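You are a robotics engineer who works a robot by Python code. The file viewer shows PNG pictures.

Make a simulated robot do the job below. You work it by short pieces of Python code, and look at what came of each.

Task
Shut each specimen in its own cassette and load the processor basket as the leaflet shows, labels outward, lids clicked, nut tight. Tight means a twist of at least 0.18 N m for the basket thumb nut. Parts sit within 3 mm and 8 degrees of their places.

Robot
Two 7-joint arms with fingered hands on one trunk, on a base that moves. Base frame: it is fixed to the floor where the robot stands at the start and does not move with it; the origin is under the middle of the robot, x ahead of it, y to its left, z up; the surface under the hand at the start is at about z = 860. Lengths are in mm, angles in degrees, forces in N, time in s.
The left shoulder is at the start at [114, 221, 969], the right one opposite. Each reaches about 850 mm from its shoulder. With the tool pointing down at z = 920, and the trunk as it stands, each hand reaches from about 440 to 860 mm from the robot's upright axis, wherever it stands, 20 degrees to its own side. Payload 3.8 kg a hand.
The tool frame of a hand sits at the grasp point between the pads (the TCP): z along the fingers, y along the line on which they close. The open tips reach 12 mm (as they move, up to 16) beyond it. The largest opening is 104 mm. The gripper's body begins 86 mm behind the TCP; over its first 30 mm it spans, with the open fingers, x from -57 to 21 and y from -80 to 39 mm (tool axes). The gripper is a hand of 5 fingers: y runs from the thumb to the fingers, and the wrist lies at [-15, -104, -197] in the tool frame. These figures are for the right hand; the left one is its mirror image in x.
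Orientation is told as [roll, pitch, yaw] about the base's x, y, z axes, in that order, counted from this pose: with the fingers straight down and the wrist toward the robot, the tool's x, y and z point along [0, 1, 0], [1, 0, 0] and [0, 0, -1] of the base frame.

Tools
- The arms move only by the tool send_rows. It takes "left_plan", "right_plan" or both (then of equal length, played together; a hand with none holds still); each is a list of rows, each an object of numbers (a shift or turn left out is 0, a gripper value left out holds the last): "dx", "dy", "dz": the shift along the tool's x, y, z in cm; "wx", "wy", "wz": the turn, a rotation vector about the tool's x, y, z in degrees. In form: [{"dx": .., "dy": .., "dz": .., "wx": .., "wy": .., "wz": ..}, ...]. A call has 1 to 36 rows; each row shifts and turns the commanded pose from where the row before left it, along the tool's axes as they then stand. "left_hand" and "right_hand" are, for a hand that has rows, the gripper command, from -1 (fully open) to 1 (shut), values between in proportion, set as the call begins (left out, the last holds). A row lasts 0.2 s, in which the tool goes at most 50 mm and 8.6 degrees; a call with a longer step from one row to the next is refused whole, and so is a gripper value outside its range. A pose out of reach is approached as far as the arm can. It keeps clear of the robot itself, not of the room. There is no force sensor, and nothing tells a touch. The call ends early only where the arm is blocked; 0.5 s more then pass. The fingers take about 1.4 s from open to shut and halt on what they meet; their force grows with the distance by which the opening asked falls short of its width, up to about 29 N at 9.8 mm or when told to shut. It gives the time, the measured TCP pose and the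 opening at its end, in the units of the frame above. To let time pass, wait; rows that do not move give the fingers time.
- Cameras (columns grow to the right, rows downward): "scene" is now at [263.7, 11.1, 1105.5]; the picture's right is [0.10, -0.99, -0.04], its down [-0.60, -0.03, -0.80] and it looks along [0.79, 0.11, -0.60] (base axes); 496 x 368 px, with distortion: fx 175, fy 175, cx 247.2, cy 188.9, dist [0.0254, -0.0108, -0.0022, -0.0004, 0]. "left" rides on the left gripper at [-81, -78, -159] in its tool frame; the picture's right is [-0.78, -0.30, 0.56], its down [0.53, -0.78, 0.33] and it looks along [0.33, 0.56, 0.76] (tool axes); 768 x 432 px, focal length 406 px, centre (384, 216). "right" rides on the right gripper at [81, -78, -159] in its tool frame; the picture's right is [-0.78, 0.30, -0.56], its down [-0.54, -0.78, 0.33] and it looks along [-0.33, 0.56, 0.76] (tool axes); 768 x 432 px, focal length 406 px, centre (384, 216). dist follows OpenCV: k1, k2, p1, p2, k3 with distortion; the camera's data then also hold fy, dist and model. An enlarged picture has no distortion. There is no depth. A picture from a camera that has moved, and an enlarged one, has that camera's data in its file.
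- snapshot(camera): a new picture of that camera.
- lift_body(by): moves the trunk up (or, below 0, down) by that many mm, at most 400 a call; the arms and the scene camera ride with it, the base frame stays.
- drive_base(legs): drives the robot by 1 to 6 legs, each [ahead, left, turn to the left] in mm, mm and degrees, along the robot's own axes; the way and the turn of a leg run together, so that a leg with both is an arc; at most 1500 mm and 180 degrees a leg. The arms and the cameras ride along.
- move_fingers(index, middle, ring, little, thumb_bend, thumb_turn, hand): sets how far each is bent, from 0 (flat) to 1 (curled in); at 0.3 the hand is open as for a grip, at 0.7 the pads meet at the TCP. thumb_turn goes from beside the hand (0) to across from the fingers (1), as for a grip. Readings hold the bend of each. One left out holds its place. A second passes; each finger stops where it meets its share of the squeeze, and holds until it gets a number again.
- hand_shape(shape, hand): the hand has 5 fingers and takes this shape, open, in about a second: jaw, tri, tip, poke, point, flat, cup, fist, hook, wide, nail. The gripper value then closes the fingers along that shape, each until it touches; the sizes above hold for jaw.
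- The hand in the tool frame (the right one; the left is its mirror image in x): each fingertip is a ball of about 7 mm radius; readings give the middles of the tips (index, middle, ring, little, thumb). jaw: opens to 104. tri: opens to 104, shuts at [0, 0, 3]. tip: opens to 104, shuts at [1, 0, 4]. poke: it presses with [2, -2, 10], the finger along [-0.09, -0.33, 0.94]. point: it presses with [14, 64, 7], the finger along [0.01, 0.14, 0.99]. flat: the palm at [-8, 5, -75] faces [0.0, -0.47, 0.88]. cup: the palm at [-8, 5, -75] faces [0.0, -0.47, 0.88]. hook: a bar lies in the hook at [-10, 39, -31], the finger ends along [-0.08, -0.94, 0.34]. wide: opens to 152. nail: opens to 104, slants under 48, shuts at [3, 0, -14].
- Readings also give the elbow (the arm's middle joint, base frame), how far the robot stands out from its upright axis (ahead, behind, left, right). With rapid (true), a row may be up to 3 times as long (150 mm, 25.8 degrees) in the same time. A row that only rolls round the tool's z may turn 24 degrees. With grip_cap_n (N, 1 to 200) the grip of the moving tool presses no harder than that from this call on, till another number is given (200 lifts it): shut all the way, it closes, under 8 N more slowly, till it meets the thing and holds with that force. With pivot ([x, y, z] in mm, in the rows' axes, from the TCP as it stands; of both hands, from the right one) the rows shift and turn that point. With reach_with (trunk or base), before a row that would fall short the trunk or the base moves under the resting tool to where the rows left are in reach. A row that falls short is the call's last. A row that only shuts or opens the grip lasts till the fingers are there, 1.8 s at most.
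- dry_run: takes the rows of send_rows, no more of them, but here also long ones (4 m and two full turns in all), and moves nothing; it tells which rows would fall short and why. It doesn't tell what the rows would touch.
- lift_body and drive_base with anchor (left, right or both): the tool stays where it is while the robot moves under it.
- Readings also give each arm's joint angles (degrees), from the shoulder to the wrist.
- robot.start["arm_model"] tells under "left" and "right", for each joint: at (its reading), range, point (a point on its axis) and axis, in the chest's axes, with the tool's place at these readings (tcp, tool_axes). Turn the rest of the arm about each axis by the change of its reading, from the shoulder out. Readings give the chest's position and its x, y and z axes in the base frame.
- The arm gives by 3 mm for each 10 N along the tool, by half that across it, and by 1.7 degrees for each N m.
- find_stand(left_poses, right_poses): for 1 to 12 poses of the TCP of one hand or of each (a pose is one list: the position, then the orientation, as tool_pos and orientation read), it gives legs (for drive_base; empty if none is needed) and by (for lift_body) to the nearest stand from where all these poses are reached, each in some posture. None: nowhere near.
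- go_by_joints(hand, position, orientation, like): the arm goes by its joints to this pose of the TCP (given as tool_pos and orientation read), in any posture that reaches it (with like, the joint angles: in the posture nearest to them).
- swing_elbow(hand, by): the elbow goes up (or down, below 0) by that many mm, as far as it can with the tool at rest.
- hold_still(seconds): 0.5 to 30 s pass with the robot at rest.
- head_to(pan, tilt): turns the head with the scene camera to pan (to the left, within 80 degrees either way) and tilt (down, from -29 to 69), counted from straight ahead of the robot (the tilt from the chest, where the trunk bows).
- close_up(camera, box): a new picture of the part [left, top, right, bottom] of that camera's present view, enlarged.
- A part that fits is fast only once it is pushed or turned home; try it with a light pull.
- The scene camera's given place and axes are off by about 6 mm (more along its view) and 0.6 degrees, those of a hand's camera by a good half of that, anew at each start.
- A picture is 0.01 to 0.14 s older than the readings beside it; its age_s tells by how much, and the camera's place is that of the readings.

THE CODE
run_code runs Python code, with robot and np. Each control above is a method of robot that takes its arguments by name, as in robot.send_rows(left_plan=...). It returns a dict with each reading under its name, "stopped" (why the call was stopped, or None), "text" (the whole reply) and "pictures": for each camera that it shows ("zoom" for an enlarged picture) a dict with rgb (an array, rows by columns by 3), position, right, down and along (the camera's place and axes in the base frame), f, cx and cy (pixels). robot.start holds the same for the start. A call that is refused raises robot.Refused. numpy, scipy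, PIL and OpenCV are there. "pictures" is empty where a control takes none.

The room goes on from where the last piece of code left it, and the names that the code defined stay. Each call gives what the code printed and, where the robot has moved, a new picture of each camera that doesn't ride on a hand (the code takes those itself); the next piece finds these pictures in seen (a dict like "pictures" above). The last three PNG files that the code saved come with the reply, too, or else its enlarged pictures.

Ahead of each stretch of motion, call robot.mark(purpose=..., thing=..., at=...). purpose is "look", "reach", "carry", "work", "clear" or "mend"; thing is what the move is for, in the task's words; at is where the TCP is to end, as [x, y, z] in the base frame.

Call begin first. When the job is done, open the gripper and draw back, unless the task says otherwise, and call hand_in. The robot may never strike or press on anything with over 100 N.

Request:
begin()

```text
The code runs in /workdir/runs/start0.
clock: 0.0
left_tool_pos: [379.2, 343.6, 1083.0]
left_orientation: [0.0, -0.1, 0.0]
left_opening: 103.9
left_shape: jaw
left_bend: [0.3, 0.3, 0.3, 0.3, 0.3, 0.97]
left_fingertips: [[-5.2, 57.5, 3.3], [11.1, 58.9, 4.3], [27.6, 60.5, -0.2], [42.4, 56.9, -18.6], [0.5, -59.3, 2.7]]
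left_joint angles: [50.5, 100.4, 30.1, 116.9, 109.6, -104.2, 32.9]
left_elbow: [104.3, 507.0, 1041.4]
right_tool_pos: [500.3, 45.2, 1175.1]
right_orientation: [0.0, -0.1, 0.0]
right_opening: 103.7
right_shape: jaw
right_bend: [0.3, 0.3, 0.3, 0.3, 0.3, 0.97]
right_fingertips: [[6.2, 58.2, 3.4], [-11.4, 59.2, 3.7], [-28.0, 59.1, -0.3], [-42.7, 57.2, -18.9], [-0.4, -59.1, 2.3]]
right_joint angles: [149.8, 4.1, -63.3, 66.2, -100.3, 114.9, -119.9]
right_elbow: [335.8, -216.3, 1165.8]
trunk travel left (down, up): [-75.0, 381.0]
robot x, y, heading: [-1.0, 2.2, 0.2]
stands out: [576.0, 316.0, 577.0, 301.0]
chest position: [77.3, 0.8, 984.2]
chest axes: [[0.9295, 0.0, -0.3689], [0.0, 1.0, -0.0001], [0.3689, 0.0001, 0.9295]]
head pan, tilt: [6.4, 15.2]
at 0 s; pictures: scene
```

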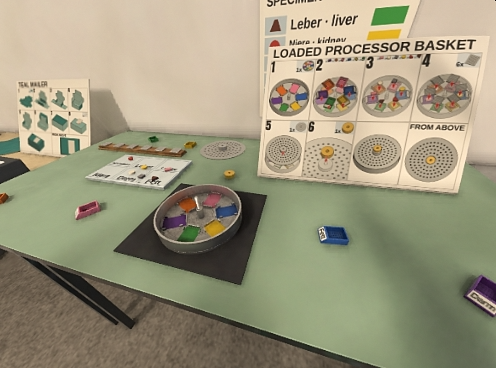

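```python
from PIL import Image
import json
print(robot.start.keys())
def save(p,name):
    Image.fromarray(np.asarray(p['rgb']).astype(np.uint8)).save(name)
r=robot.close_up(camera='scene',box=[255,30,495,200]); save(r['pictures']['zoom'],'a.png'); print(r['text']); print(r['pictures']['zoom']['rgb'].shape)
r=robot.close_up(camera='scene',box=[250,0,430,70]); save(r['pictures']['zoom'],'b.png')
r=robot.close_up(camera='scene',box=[75,125,260,200]); save(r['pictures']['zoom'],'c.png')
```

```text
dict_keys(['stopped', 'text', 'clock', 'left_tool_pos', 'left_orientation', 'left_opening', 'left_shape', 'left_bend', 'left_fingertips', 'left_joint angles', 'left_elbow', 'right_tool_pos', 'right_orientation', 'right_opening', 'right_shape', 'right_bend', 'right_fingertips', 'right_joint angles', 'right_elbow', 'trunk travel left (down, up)', 'robot x, y, heading', 'stands out', 'chest position', 'chest axes', 'head pan, tilt', 'pictures', 'arm_model'])
2.03 times; it has an f, cx and cy of its own
(369, 496, 3)
at 0 s; pictures: a.png, b.png, c.png
```

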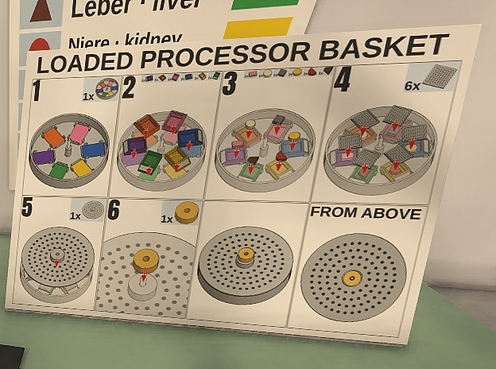

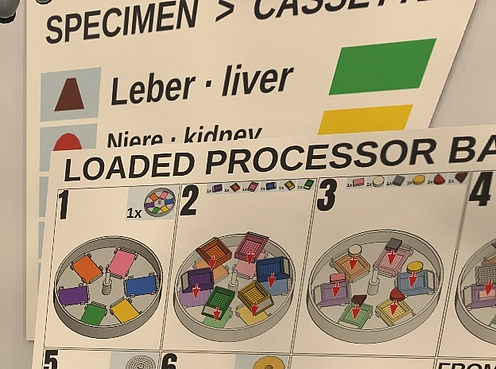

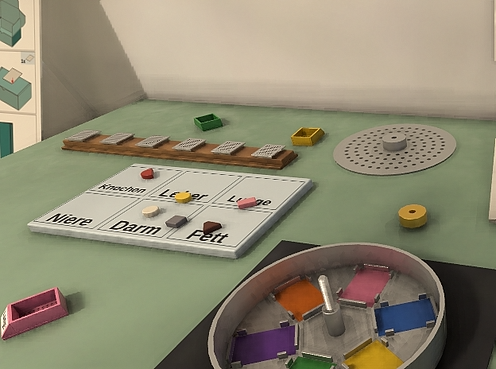

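```python
def cu(box,name,cam='scene'):
    r=robot.close_up(camera=cam,box=box); p=r['pictures']['zoom']; 
    if name: save(p,name)
    return p
def mont(ps,name,cols=2,scale=1):
    ims=[Image.fromarray(np.asarray(p['rgb'] if isinstance(p,dict) else p).astype(np.uint8)) for p in ps]
    w=max(i.width for i in ims);h=max(i.height for i in ims)
    rows=(len(ims)+cols-1)//cols
    M=Image.new('RGB',(w*cols,h*rows))
    for k,i in enumerate(ims): M.paste(i,((k%cols)*w,(k//cols)*h))
    if scale!=1: M=M.resize((int(M.width*scale),int(M.height*scale)),Image.LANCZOS)
    M.save(name)
ps=[cu(b,None) for b in ([262,55,340,120],[305,55,385,120],[350,52,432,120],[400,50,490,120])]
mont(ps,'a.png',scale=1.5)
ps=[cu(b,None) for b in ([255,117,335,182],[300,117,380,182],[345,120,425,185],[395,120,475,190])]
mont(ps,'b.png',scale=1.5)
ps=[cu(b,None) for b in ([315,52,365,75],[365,52,420,72],[255,0,345,70],[330,0,430,70])]
mont(ps,'c.png',scale=1.5)
```

```text
at 0 s; pictures: a.png, b.png, c.png
```

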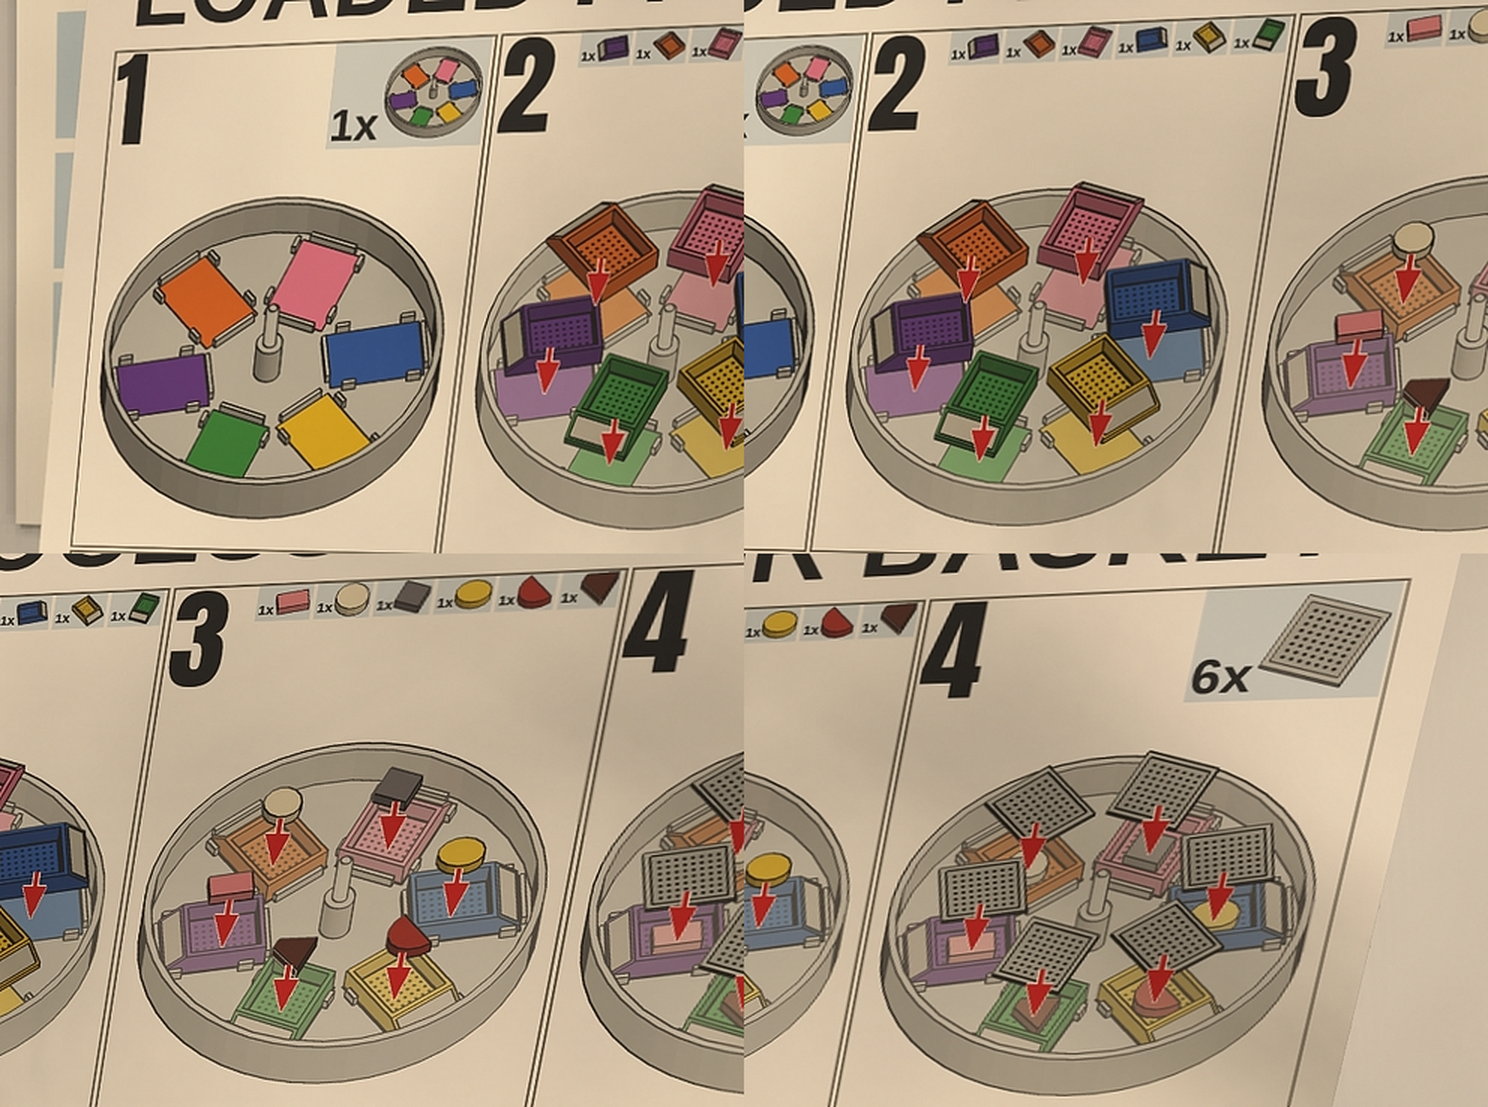

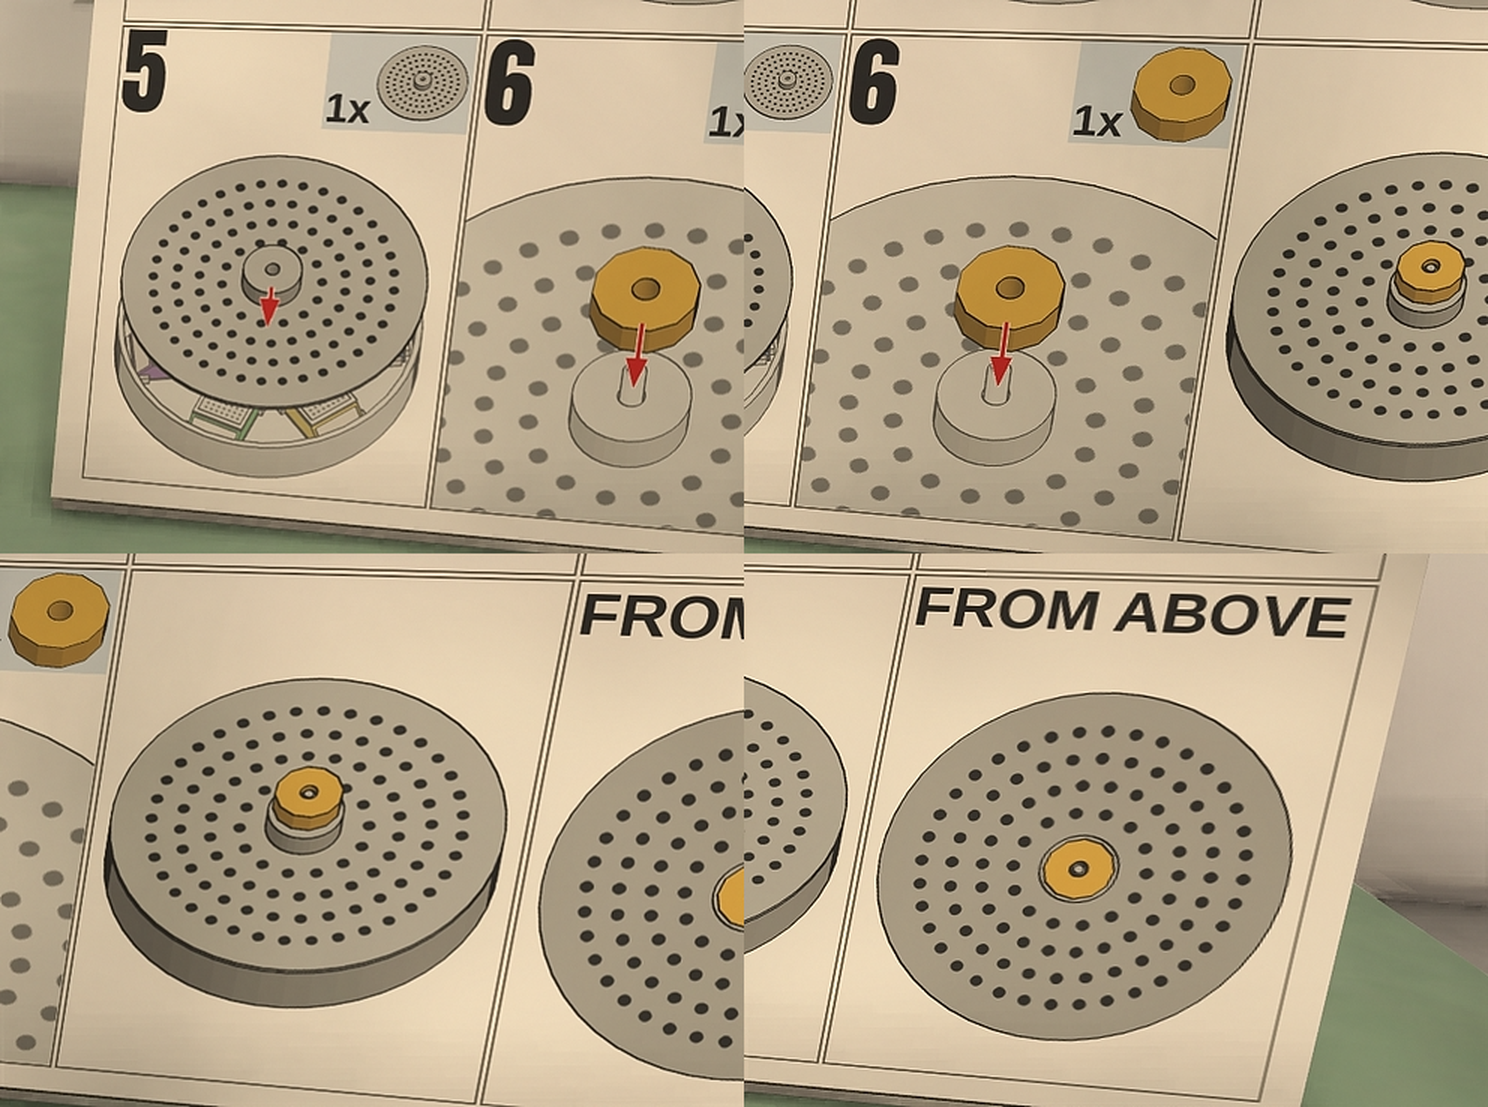

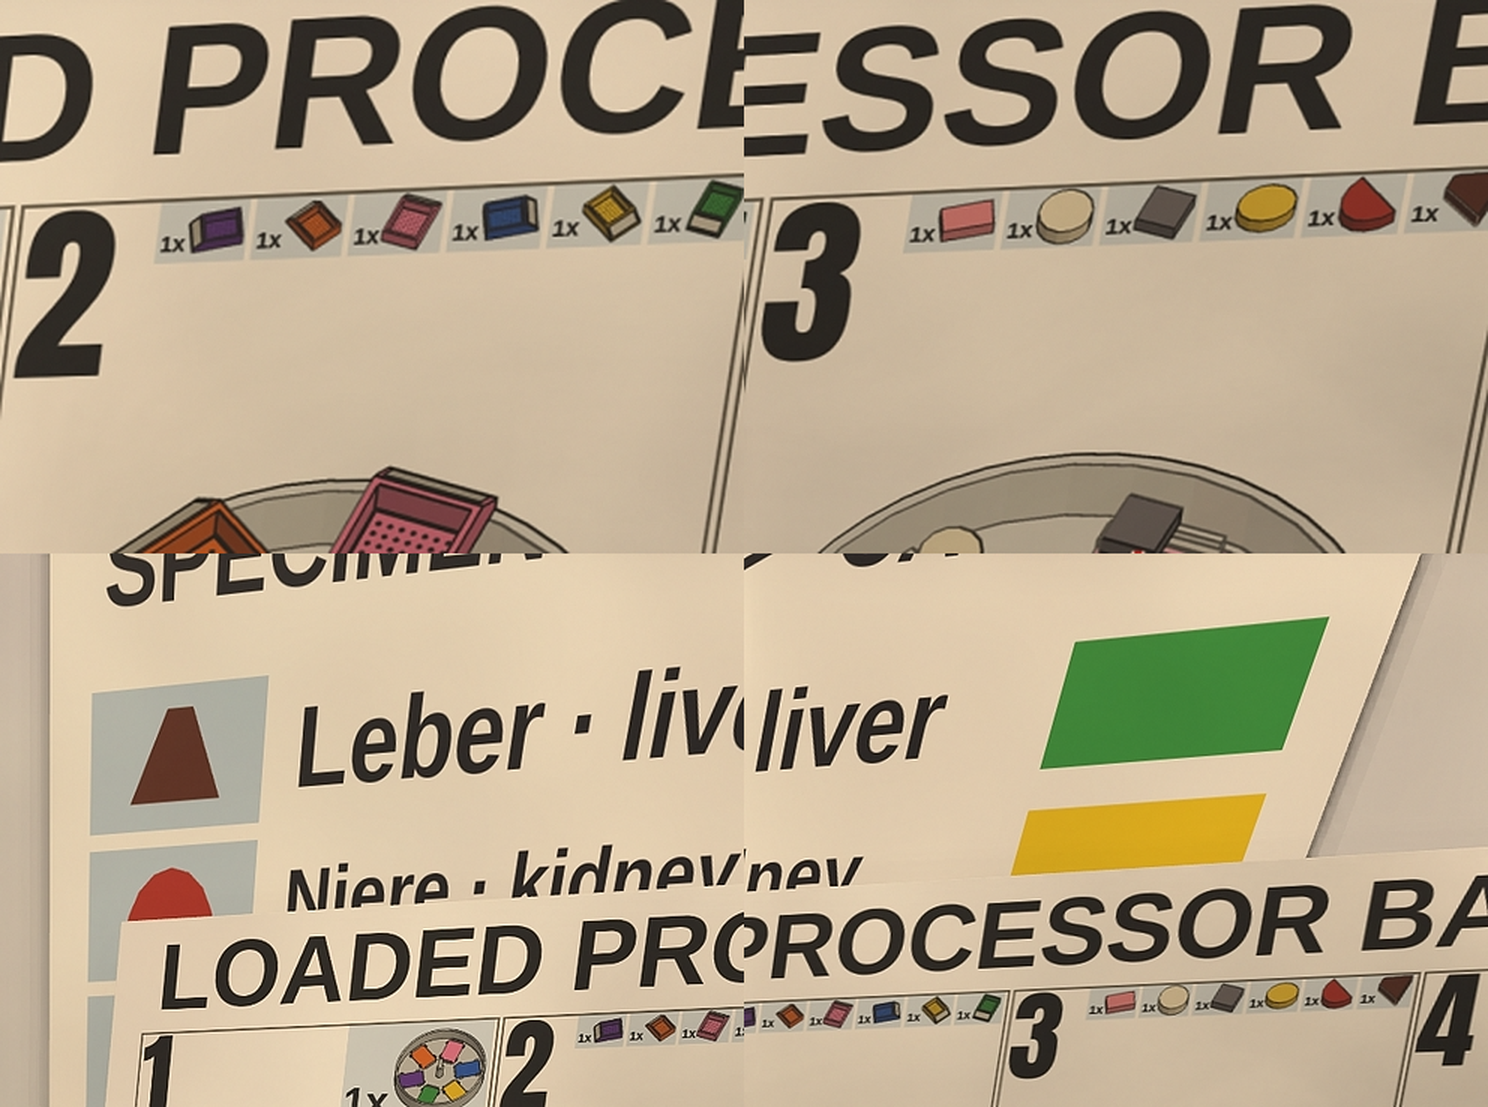

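```python
ps=[cu(b,None) for b in ([140,175,255,260],[80,145,195,195],[95,125,200,170],[190,130,260,185])]
mont(ps,'a.png',scale=1.5)
ps=[cu(b,None) for b in ([60,190,120,235],[305,212,365,257],[436,265,496,320],[0,175,60,220])]
mont(ps,'b.png',scale=1.5)
print(robot.start['arm_model'])
p=robot.start['pictures']['scene']; print({k:v for k,v in p.items() if k!='rgb'})
print({k:v for k,v in ps[0].items() if k!='rgb'})
```

```text
{'left': {'at': [50.47, 100.38, 30.09, 116.94, 109.56, -104.17, 32.87], 'range': [[-66.0, 170.0], [-23.0, 147.0], [-147.0, 147.0], [2.0, 144.0], [-164.0, 164.0], [-115.0, 115.0], [-172.0, 172.0]], 'point': [[39.6, 152.0, 0.2], [39.6, 221.0, 0.2], [27.4, 307.2, 10.2], [4.0, 505.5, 62.7], [25.2, 475.0, 165.3], [73.1, 357.7, 348.8], [120.0, 357.7, 320.1]], 'axis': [[0.0, -1.0, -0.0001], [0.6363, -0.0001, 0.7714], [0.1391, -0.9836, -0.1148], [0.9755, 0.156, -0.1548], [-0.2147, 0.5263, -0.8228], [-0.2823, -0.8399, -0.4635], [-0.854, -0.0001, 0.5203]], 'slides': [False, False, False, False, False, False, False], 'tcp': [242.9, 342.7, 204.0], 'tool_axes': [[0.0, 1.0, 0.0001], [0.9295, 0.0, 0.3689], [0.3689, 0.0001, -0.9295]]}, 'right': {'at': [149.84, 4.07, -63.26, 66.15, -100.34, 114.9, -119.92], 'range': [[-66.0, 170.0], [-23.0, 147.0], [-147.0, 147.0], [2.0, 144.0], [-164.0, 164.0], [-115.0, 115.0], [-172.0, 172.0]], 'point': [[39.6, -152.2, 0.1], [39.6, -221.2, 0.1], [83.5, -227.4, 75.7], [175.3, -215.6, 260.3], [180.1, -145.7, 343.9], [152.4, 29.6, 479.0], [199.3, 29.6, 450.3]], 'axis': [[0.0, -1.0, -0.0001], [0.8648, 0.0001, -0.5021], [0.5009, -0.0711, 0.8626], [-0.7883, -0.4489, 0.4207], [-0.1243, 0.786, 0.6056], [-0.4513, 0.4988, -0.7399], [0.8538, 0.0004, -0.5206]], 'slides': [False, False, False, False, False, False, False], 'tcp': [322.2, 44.7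, 334.1], 'tool_axes': [[-0.0003, 1.0, 0.0002], [0.9296, 0.0002, 0.3686], [0.3686, 0.0003, -0.9296]]}}
{'position': array([ 263.7,   11.1, 1105.5]), 'right': array([ 0.1034, -0.9938, -0.0409]), 'down': array([-0.5985, -0.0293, -0.8006]), 'along': array([ 0.7944,  0.1072, -0.5978]), 'f': 175.0, 'cx': 247.2, 'cy': 188.9, 'fy': 175.0, 'dist': array([ 0.0254, -0.0108, -0.0022, -0.0004,  0.    ]), 'model': 'radial', 'age_s': 0.022}
{'position': array([ 263.7,   11.1, 1105.5]), 'right': array([ 0.1034, -0.9938, -0.0409]), 'down': array([-0.5985, -0.0293, -0.8006]), 'along': array([ 0.7944,  0.1072, -0.5978]), 'f': 1447.0, 'cx': 1530.5, 'cy': -10.5, 'age_s': 0.022}
at 0 s; pictures: a.png, b.png
```

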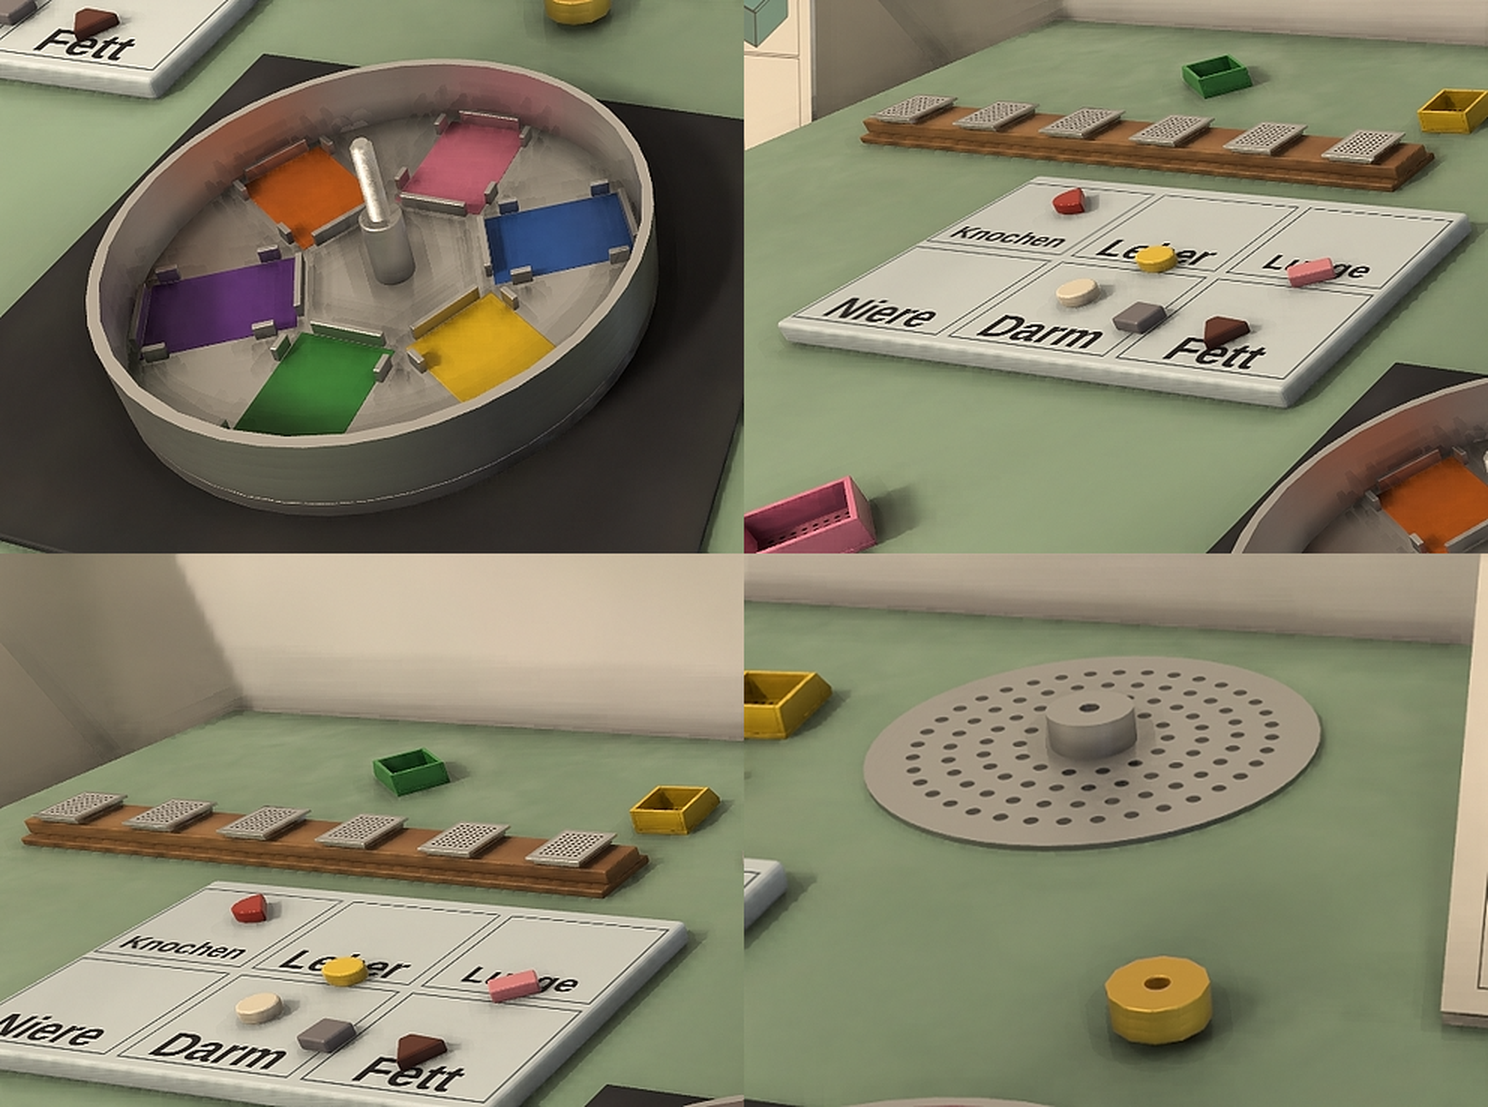

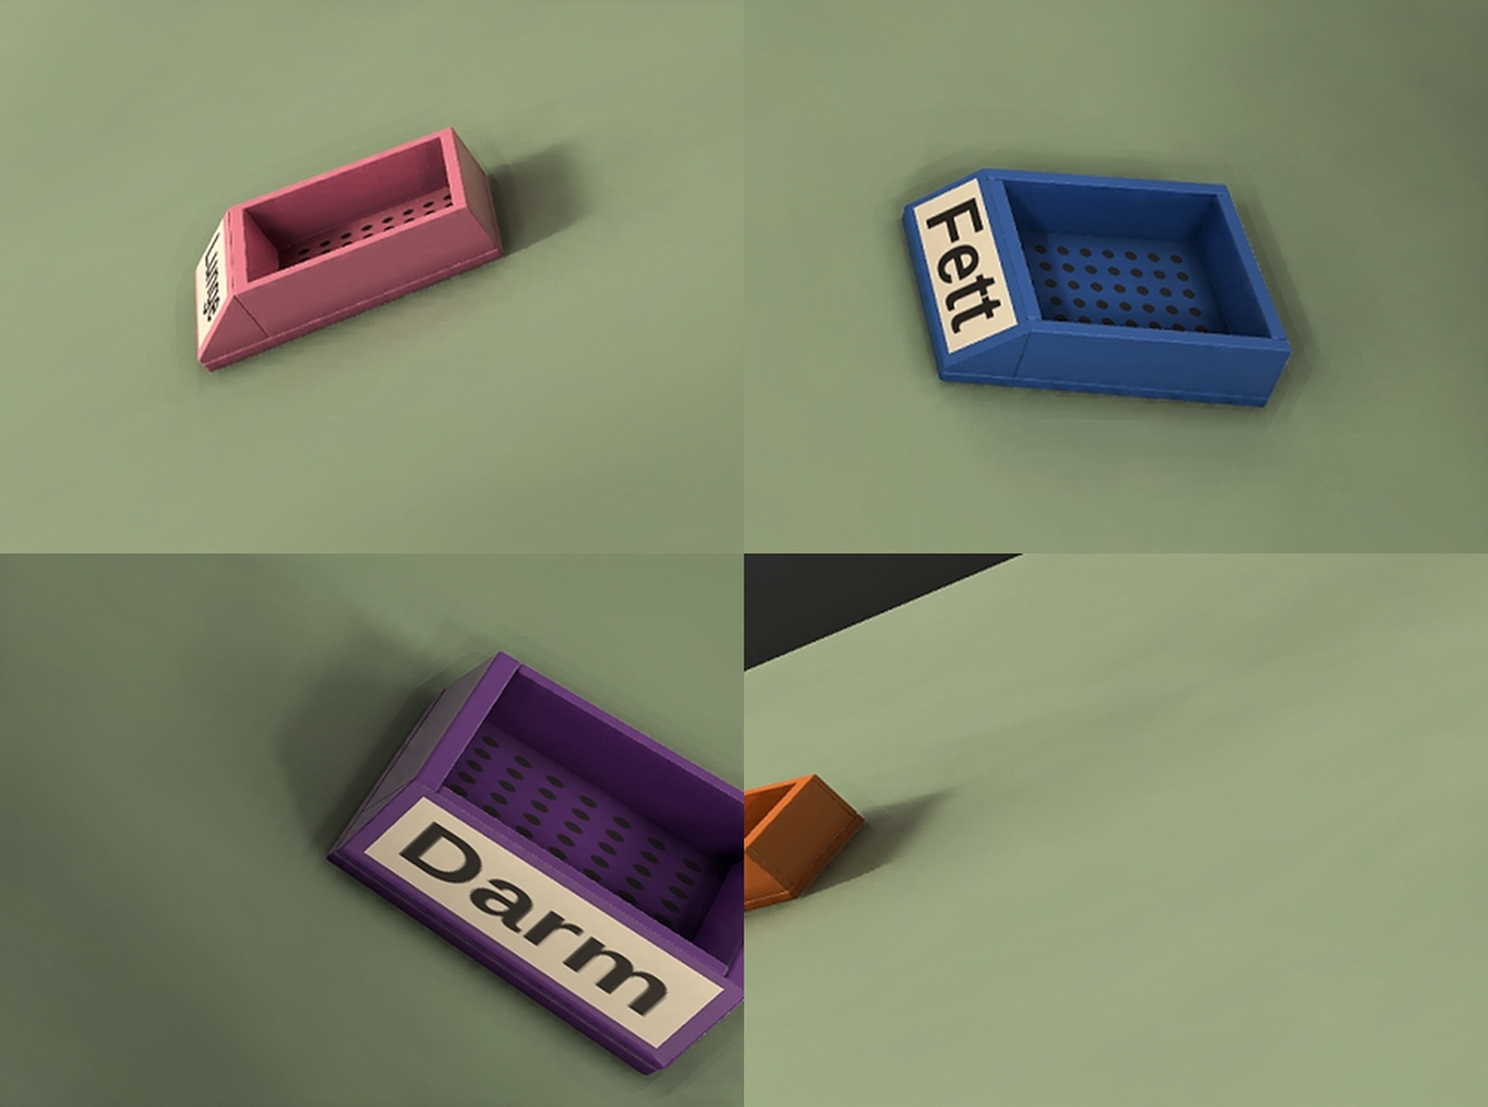

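```python
L0=robot.snapshot(camera='left')['pictures']['left']; save(L0,'a.png')
R0=robot.snapshot(camera='right')['pictures']['right']; save(R0,'b.png')
S0=robot.snapshot(camera='scene')['pictures']['scene']; mont([S0],'c.png',cols=1,scale=3)
for p in (L0,R0): print({k:v for k,v in p.items() if k!='rgb'})
```

```text
{'position': array([ 300.6,  263.8, 1241.8]), 'right': array([-0.2962, -0.7763, -0.5564]), 'down': array([-0.7766,  0.5349, -0.3328]), 'along': array([ 0.5559,  0.3336, -0.7614]), 'f': 406.4, 'cx': 384.0, 'cy': 216.0, 'age_s': 0.031}
{'position': array([ 422.,  126., 1333.]), 'right': array([ 0.296 , -0.7765,  0.5563]), 'down': array([-0.7778, -0.534 , -0.3315]), 'along': array([ 0.5544, -0.3346, -0.762 ]), 'f': 406.4, 'cx': 384.0, 'cy': 216.0, 'age_s': 0.03}
at 0 s; pictures: a.png, b.png, c.png
```

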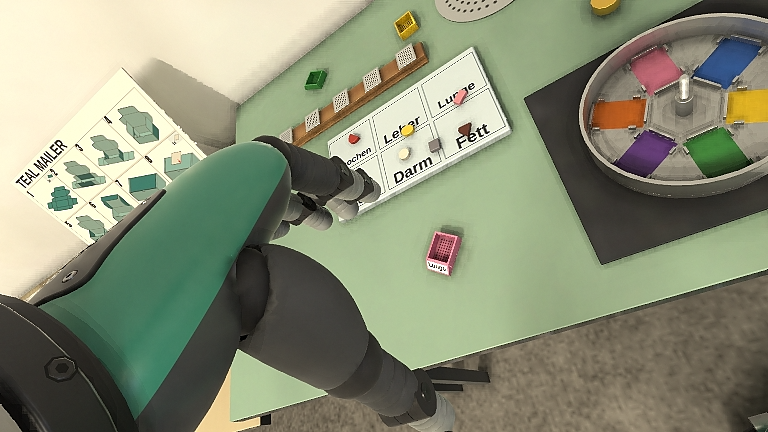

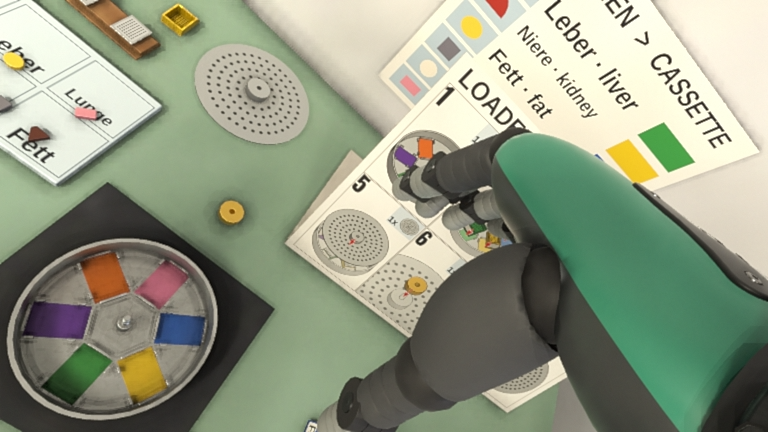

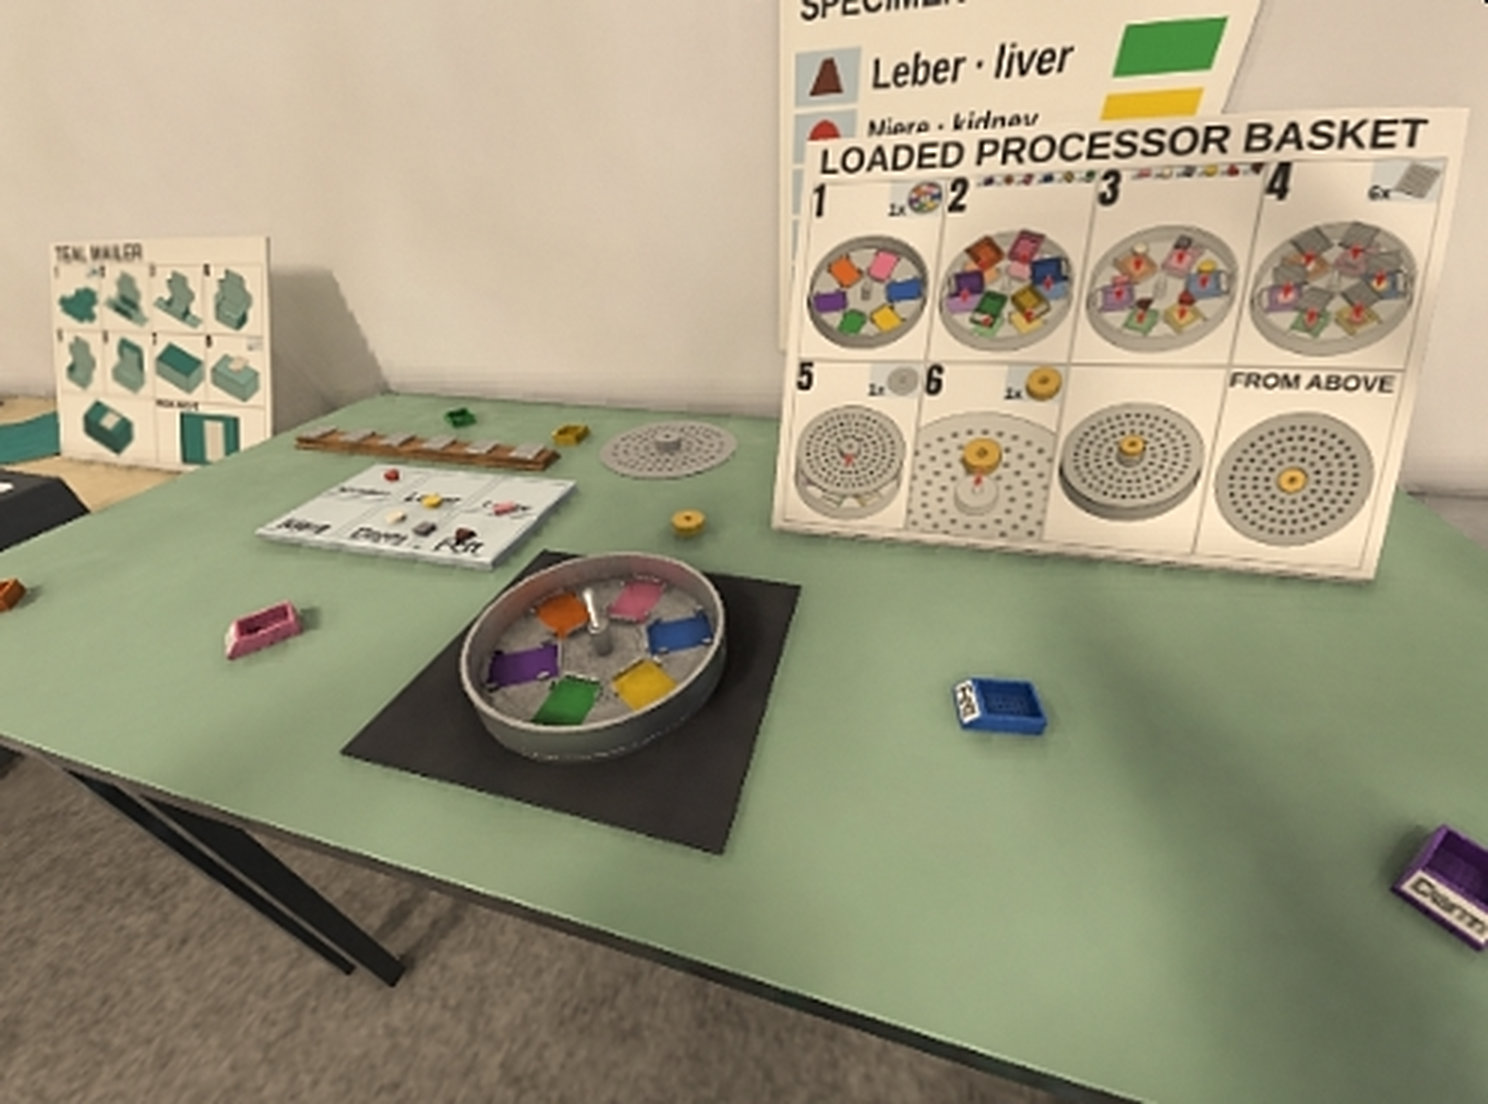

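```python
import cv2
from scipy.spatial.transform import Rotation as Rot
from scipy.optimize import least_squares
def camR(p): return np.array([p['right'],p['down'],p['along']],float)
def ray(p,u,v):
    if 'dist' in p and p.get('dist') is not None and np.any(p['dist']):
        K=np.array([[p['f'],0,p['cx']],[0,p.get('fy',p['f']),p['cy']],[0,0,1.]])
        x,y=cv2.undistortPoints(np.array([[[u,v]]],float),K,np.array(p['dist'],float))[0,0]
    else: x,y=(u-p['cx'])/p['f'],(v-p['cy'])/p['f']
    d=camR(p).T@np.array([x,y,1.]); return np.array(p['position'],float),d/np.linalg.norm(d)
def hit(p,u,v,z):
    o,d=ray(p,u,v); return o+d*(z-o[2])/d[2]
def proj(p,P):
    P=np.asarray(P,float); q=(P-np.array(p['position'],float))@camR(p).T
    x=q[...,0]/q[...,2]; y=q[...,1]/q[...,2]
    if 'dist' in p and p.get('dist') is not None:
        k1,k2,p1,p2,k3=p['dist']; r2=x*x+y*y; g=1+k1*r2+k2*r2**2+k3*r2**3
        x,y=x*g+2*p1*x*y+p2*(r2+2*x*x), y*g+p1*(r2+2*y*y)+2*p2*x*y
    return np.stack([p['f']*x+p['cx'],p.get('fy',p['f'])*y+p['cy']],-1)
def tri(obs):
    A=np.zeros((3,3));b=np.zeros(3);rs=[ray(*o) for o in obs]
    for o,d in rs:
        M=np.eye(3)-np.outer(d,d);A+=M;b+=M@o
    X=np.linalg.solve(A,b)
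    return X,[round(float(np.linalg.norm(np.cross(X-o,d))),1) for o,d in rs]
def topview(p,c,half,z,s=4,grid=10):
    # picture: up = +x, left = +y
    hx,hy=(half,half) if np.isscalar(half) else half
    H=int(2*hx*s);W=int(2*hy*s)
    jj,ii=np.meshgrid(np.arange(W),np.arange(H))
    P=np.stack([c[0]+hx-ii/s,c[1]+hy-jj/s,np.full(ii.shape,float(z))],-1)
    uv=proj(p,P).astype(np.float32)
    im=cv2.remap(np.asarray(p['rgb']).astype(np.uint8),uv[...,0],uv[...,1],cv2.INTER_CUBIC)
    if grid:
        for x in np.arange(np.ceil((c[0]-hx)/grid)*grid,c[0]+hx,grid):
            i=int(round((c[0]+hx-x)*s)); cv2.line(im,(0,i),(8,i),(255,0,0),1); cv2.putText(im,str(int(x)),(10,i+4),0,0.35,(255,255,0),1)
        for y in np.arange(np.ceil((c[1]-hy)/grid)*grid,c[1]+hy,grid):
            j=int(round((c[1]+hy-y)*s)); cv2.line(im,(j,0),(j,8),(255,0,0),1); cv2.putText(im,str(int(y)),(j-10,18),0,0.35,(255,255,0),1)
    return im
np.set_printoptions(precision=2,suppress=True,linewidth=160)
print('mat far-left',tri([(S0,545/3,550/3),(L0,524,98),(R0,108,182)]))
print('mat far-right',tri([(S0,801/3,586/3),(R0,274,310)]))
print('mat near left',tri([(S0,342/3,751/3),(L0,602,264)]))
print('nut',tri([(S0,688/3,517/3),(R0,232,211)]))
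print('post',tri([(S0,587/3,592/3),(R0,125,322),(L0,684,78)]))
print('knob',tri([(S0,668/3,436/3),(R0,257,89)]))
print('yellow spec',tri([(S0,431/3,498/3),(R0,13,60),(L0,407,129)]))
mont([topview(S0,(600,150),(330,550),860,s=1.3,grid=50)],'a.png',cols=1)
mont([topview(L0,(600,250),(330,450),860,s=1.5,grid=50)],'b.png',cols=1)
mont([topview(R0,(600,150),(330,450),860,s=1.5,grid=50)],'c.png',cols=1)
```

```text
mat far-left (array([601.83, 224.06, 861.08]), [3.4, 0.6, 3.5])
mat far-right (array([561.06,   8.8 , 865.81]), [0.1, 0.1])
mat near left (array([408.82, 256.33, 859.9 ]), [2.2, 2.2])
nut (array([637.96, 106.73, 874.21]), [1.5, 1.5])
post (array([481.99, 132.89, 918.31]), [3.3, 3.8, 3.1])
knob (array([815.29, 164.79, 870.58]), [3.2, 3.2])
yellow spec (array([657.18, 353.08, 876.55]), [4.2, 4.9, 0.7])
at 0 s; pictures: a.png, b.png, c.png
```

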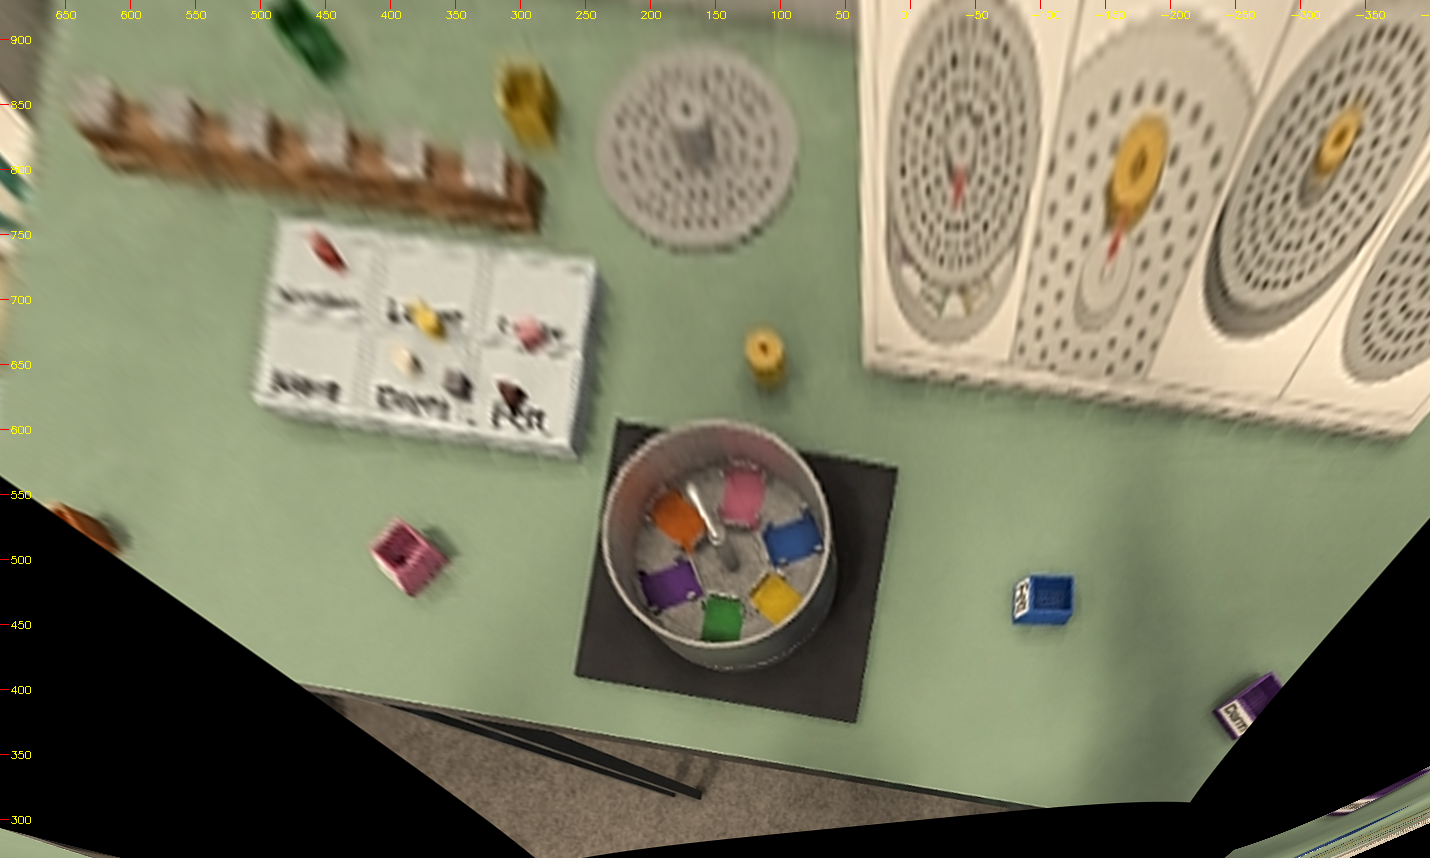

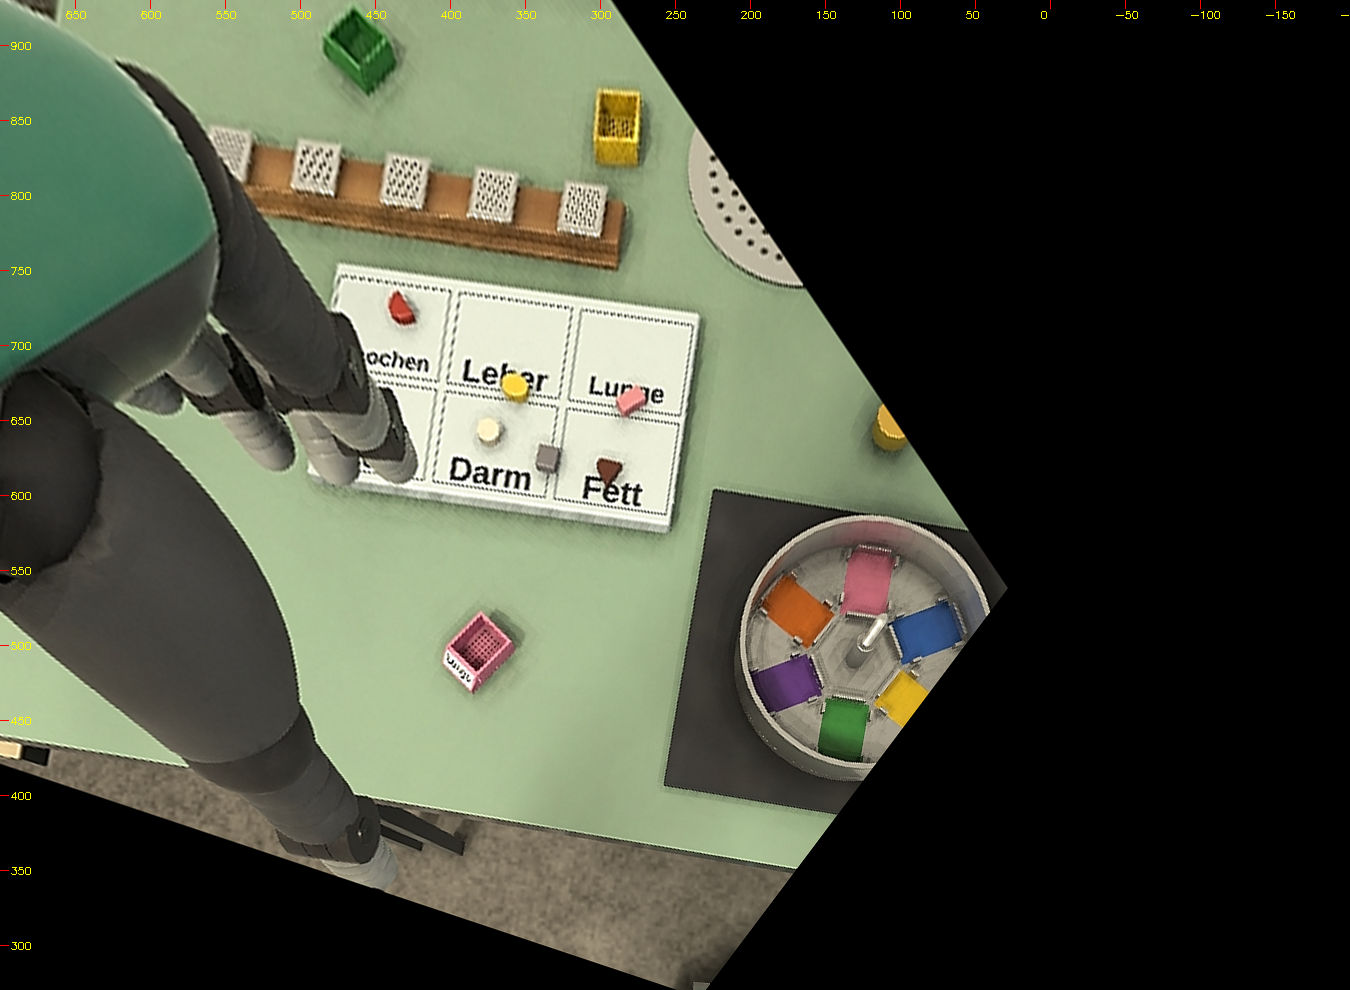

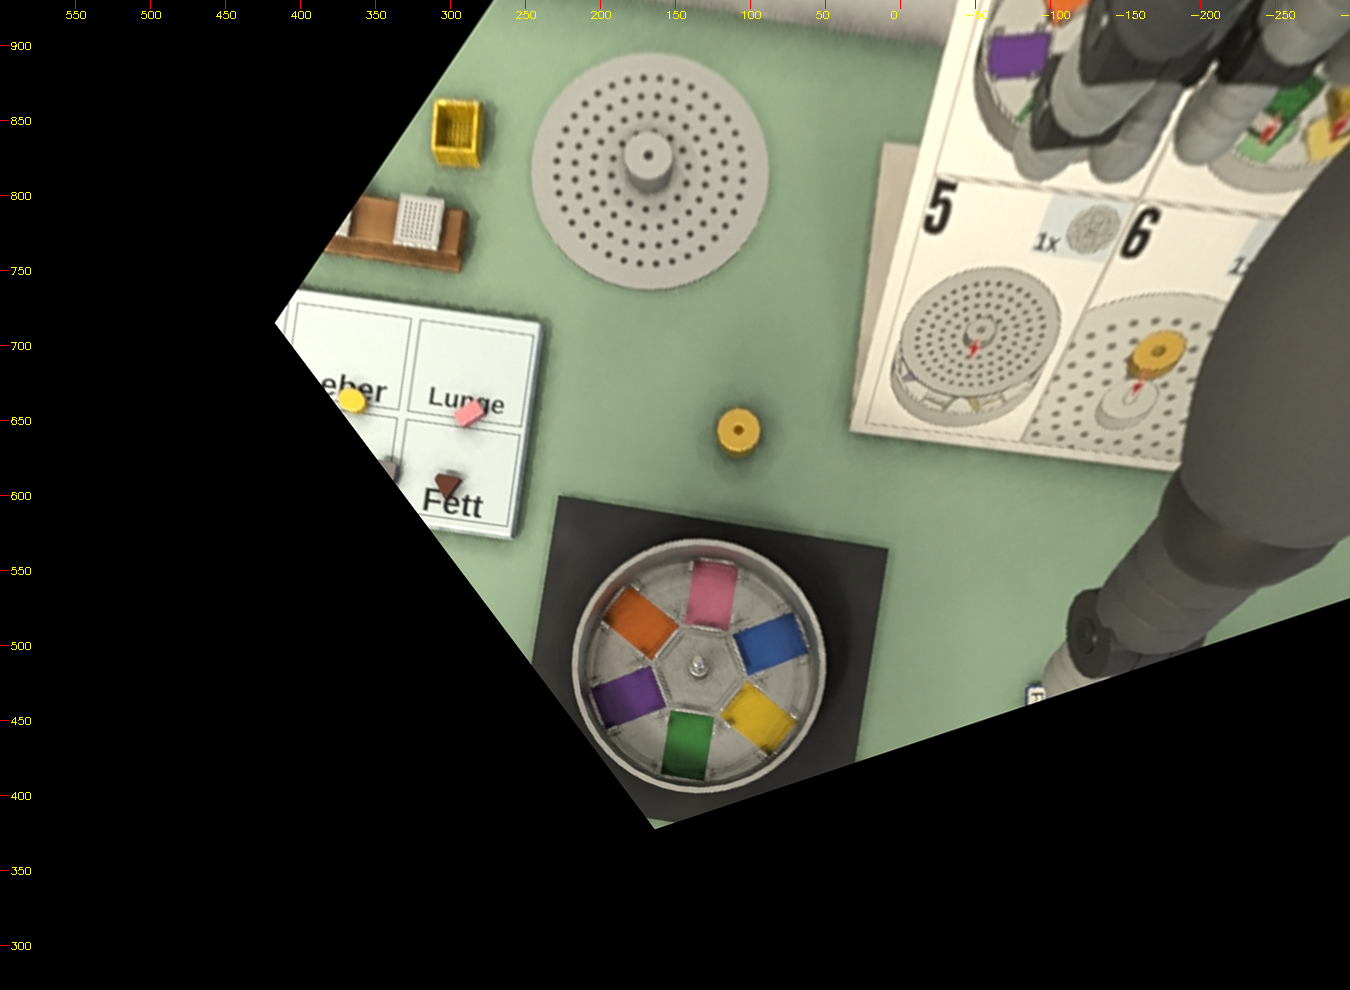

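```python
def zoomat(cam,p,P,w,aspect=None):
    uv=proj(p,P); H,W=np.asarray(p['rgb']).shape[:2]; h=w*H/W
    l=min(max(uv[0]-w/2,0),W-w); t=min(max(uv[1]-h/2,0),H-h)
    z=robot.close_up(camera=cam,box=[int(round(l)),int(round(t)),int(round(l+w)),int(round(t+h))])['pictures']['zoom']
    return z
Zr_bask=zoomat('right',R0,[484,132,880],340); 
Zl_pink=zoomat('left',L0,[497,382,866],128)
Zl_lid=zoomat('left',L0,[785,315,880],128)
Zr_lid=zoomat('right',R0,[785,318,880],128)
Zl_spec=zoomat('left',L0,[650,335,872],170)
Zl_green=zoomat('left',L0,[895,460,866],128)
mont([Zr_bask,Zl_pink,Zl_lid,Zr_lid],'a.png')
Zr_b1=zoomat('right',R0,[520,132,865],140); Zr_b2=zoomat('right',R0,[450,132,865],140)
mont([Zl_spec,Zl_green,Zr_b1,Zr_b2],'b.png')
print(Zl_pink['f'],Zl_pink['rgb'].shape)
```

```text
2438.7 (432, 768, 3)
at 0 s; pictures: a.png, b.png
```

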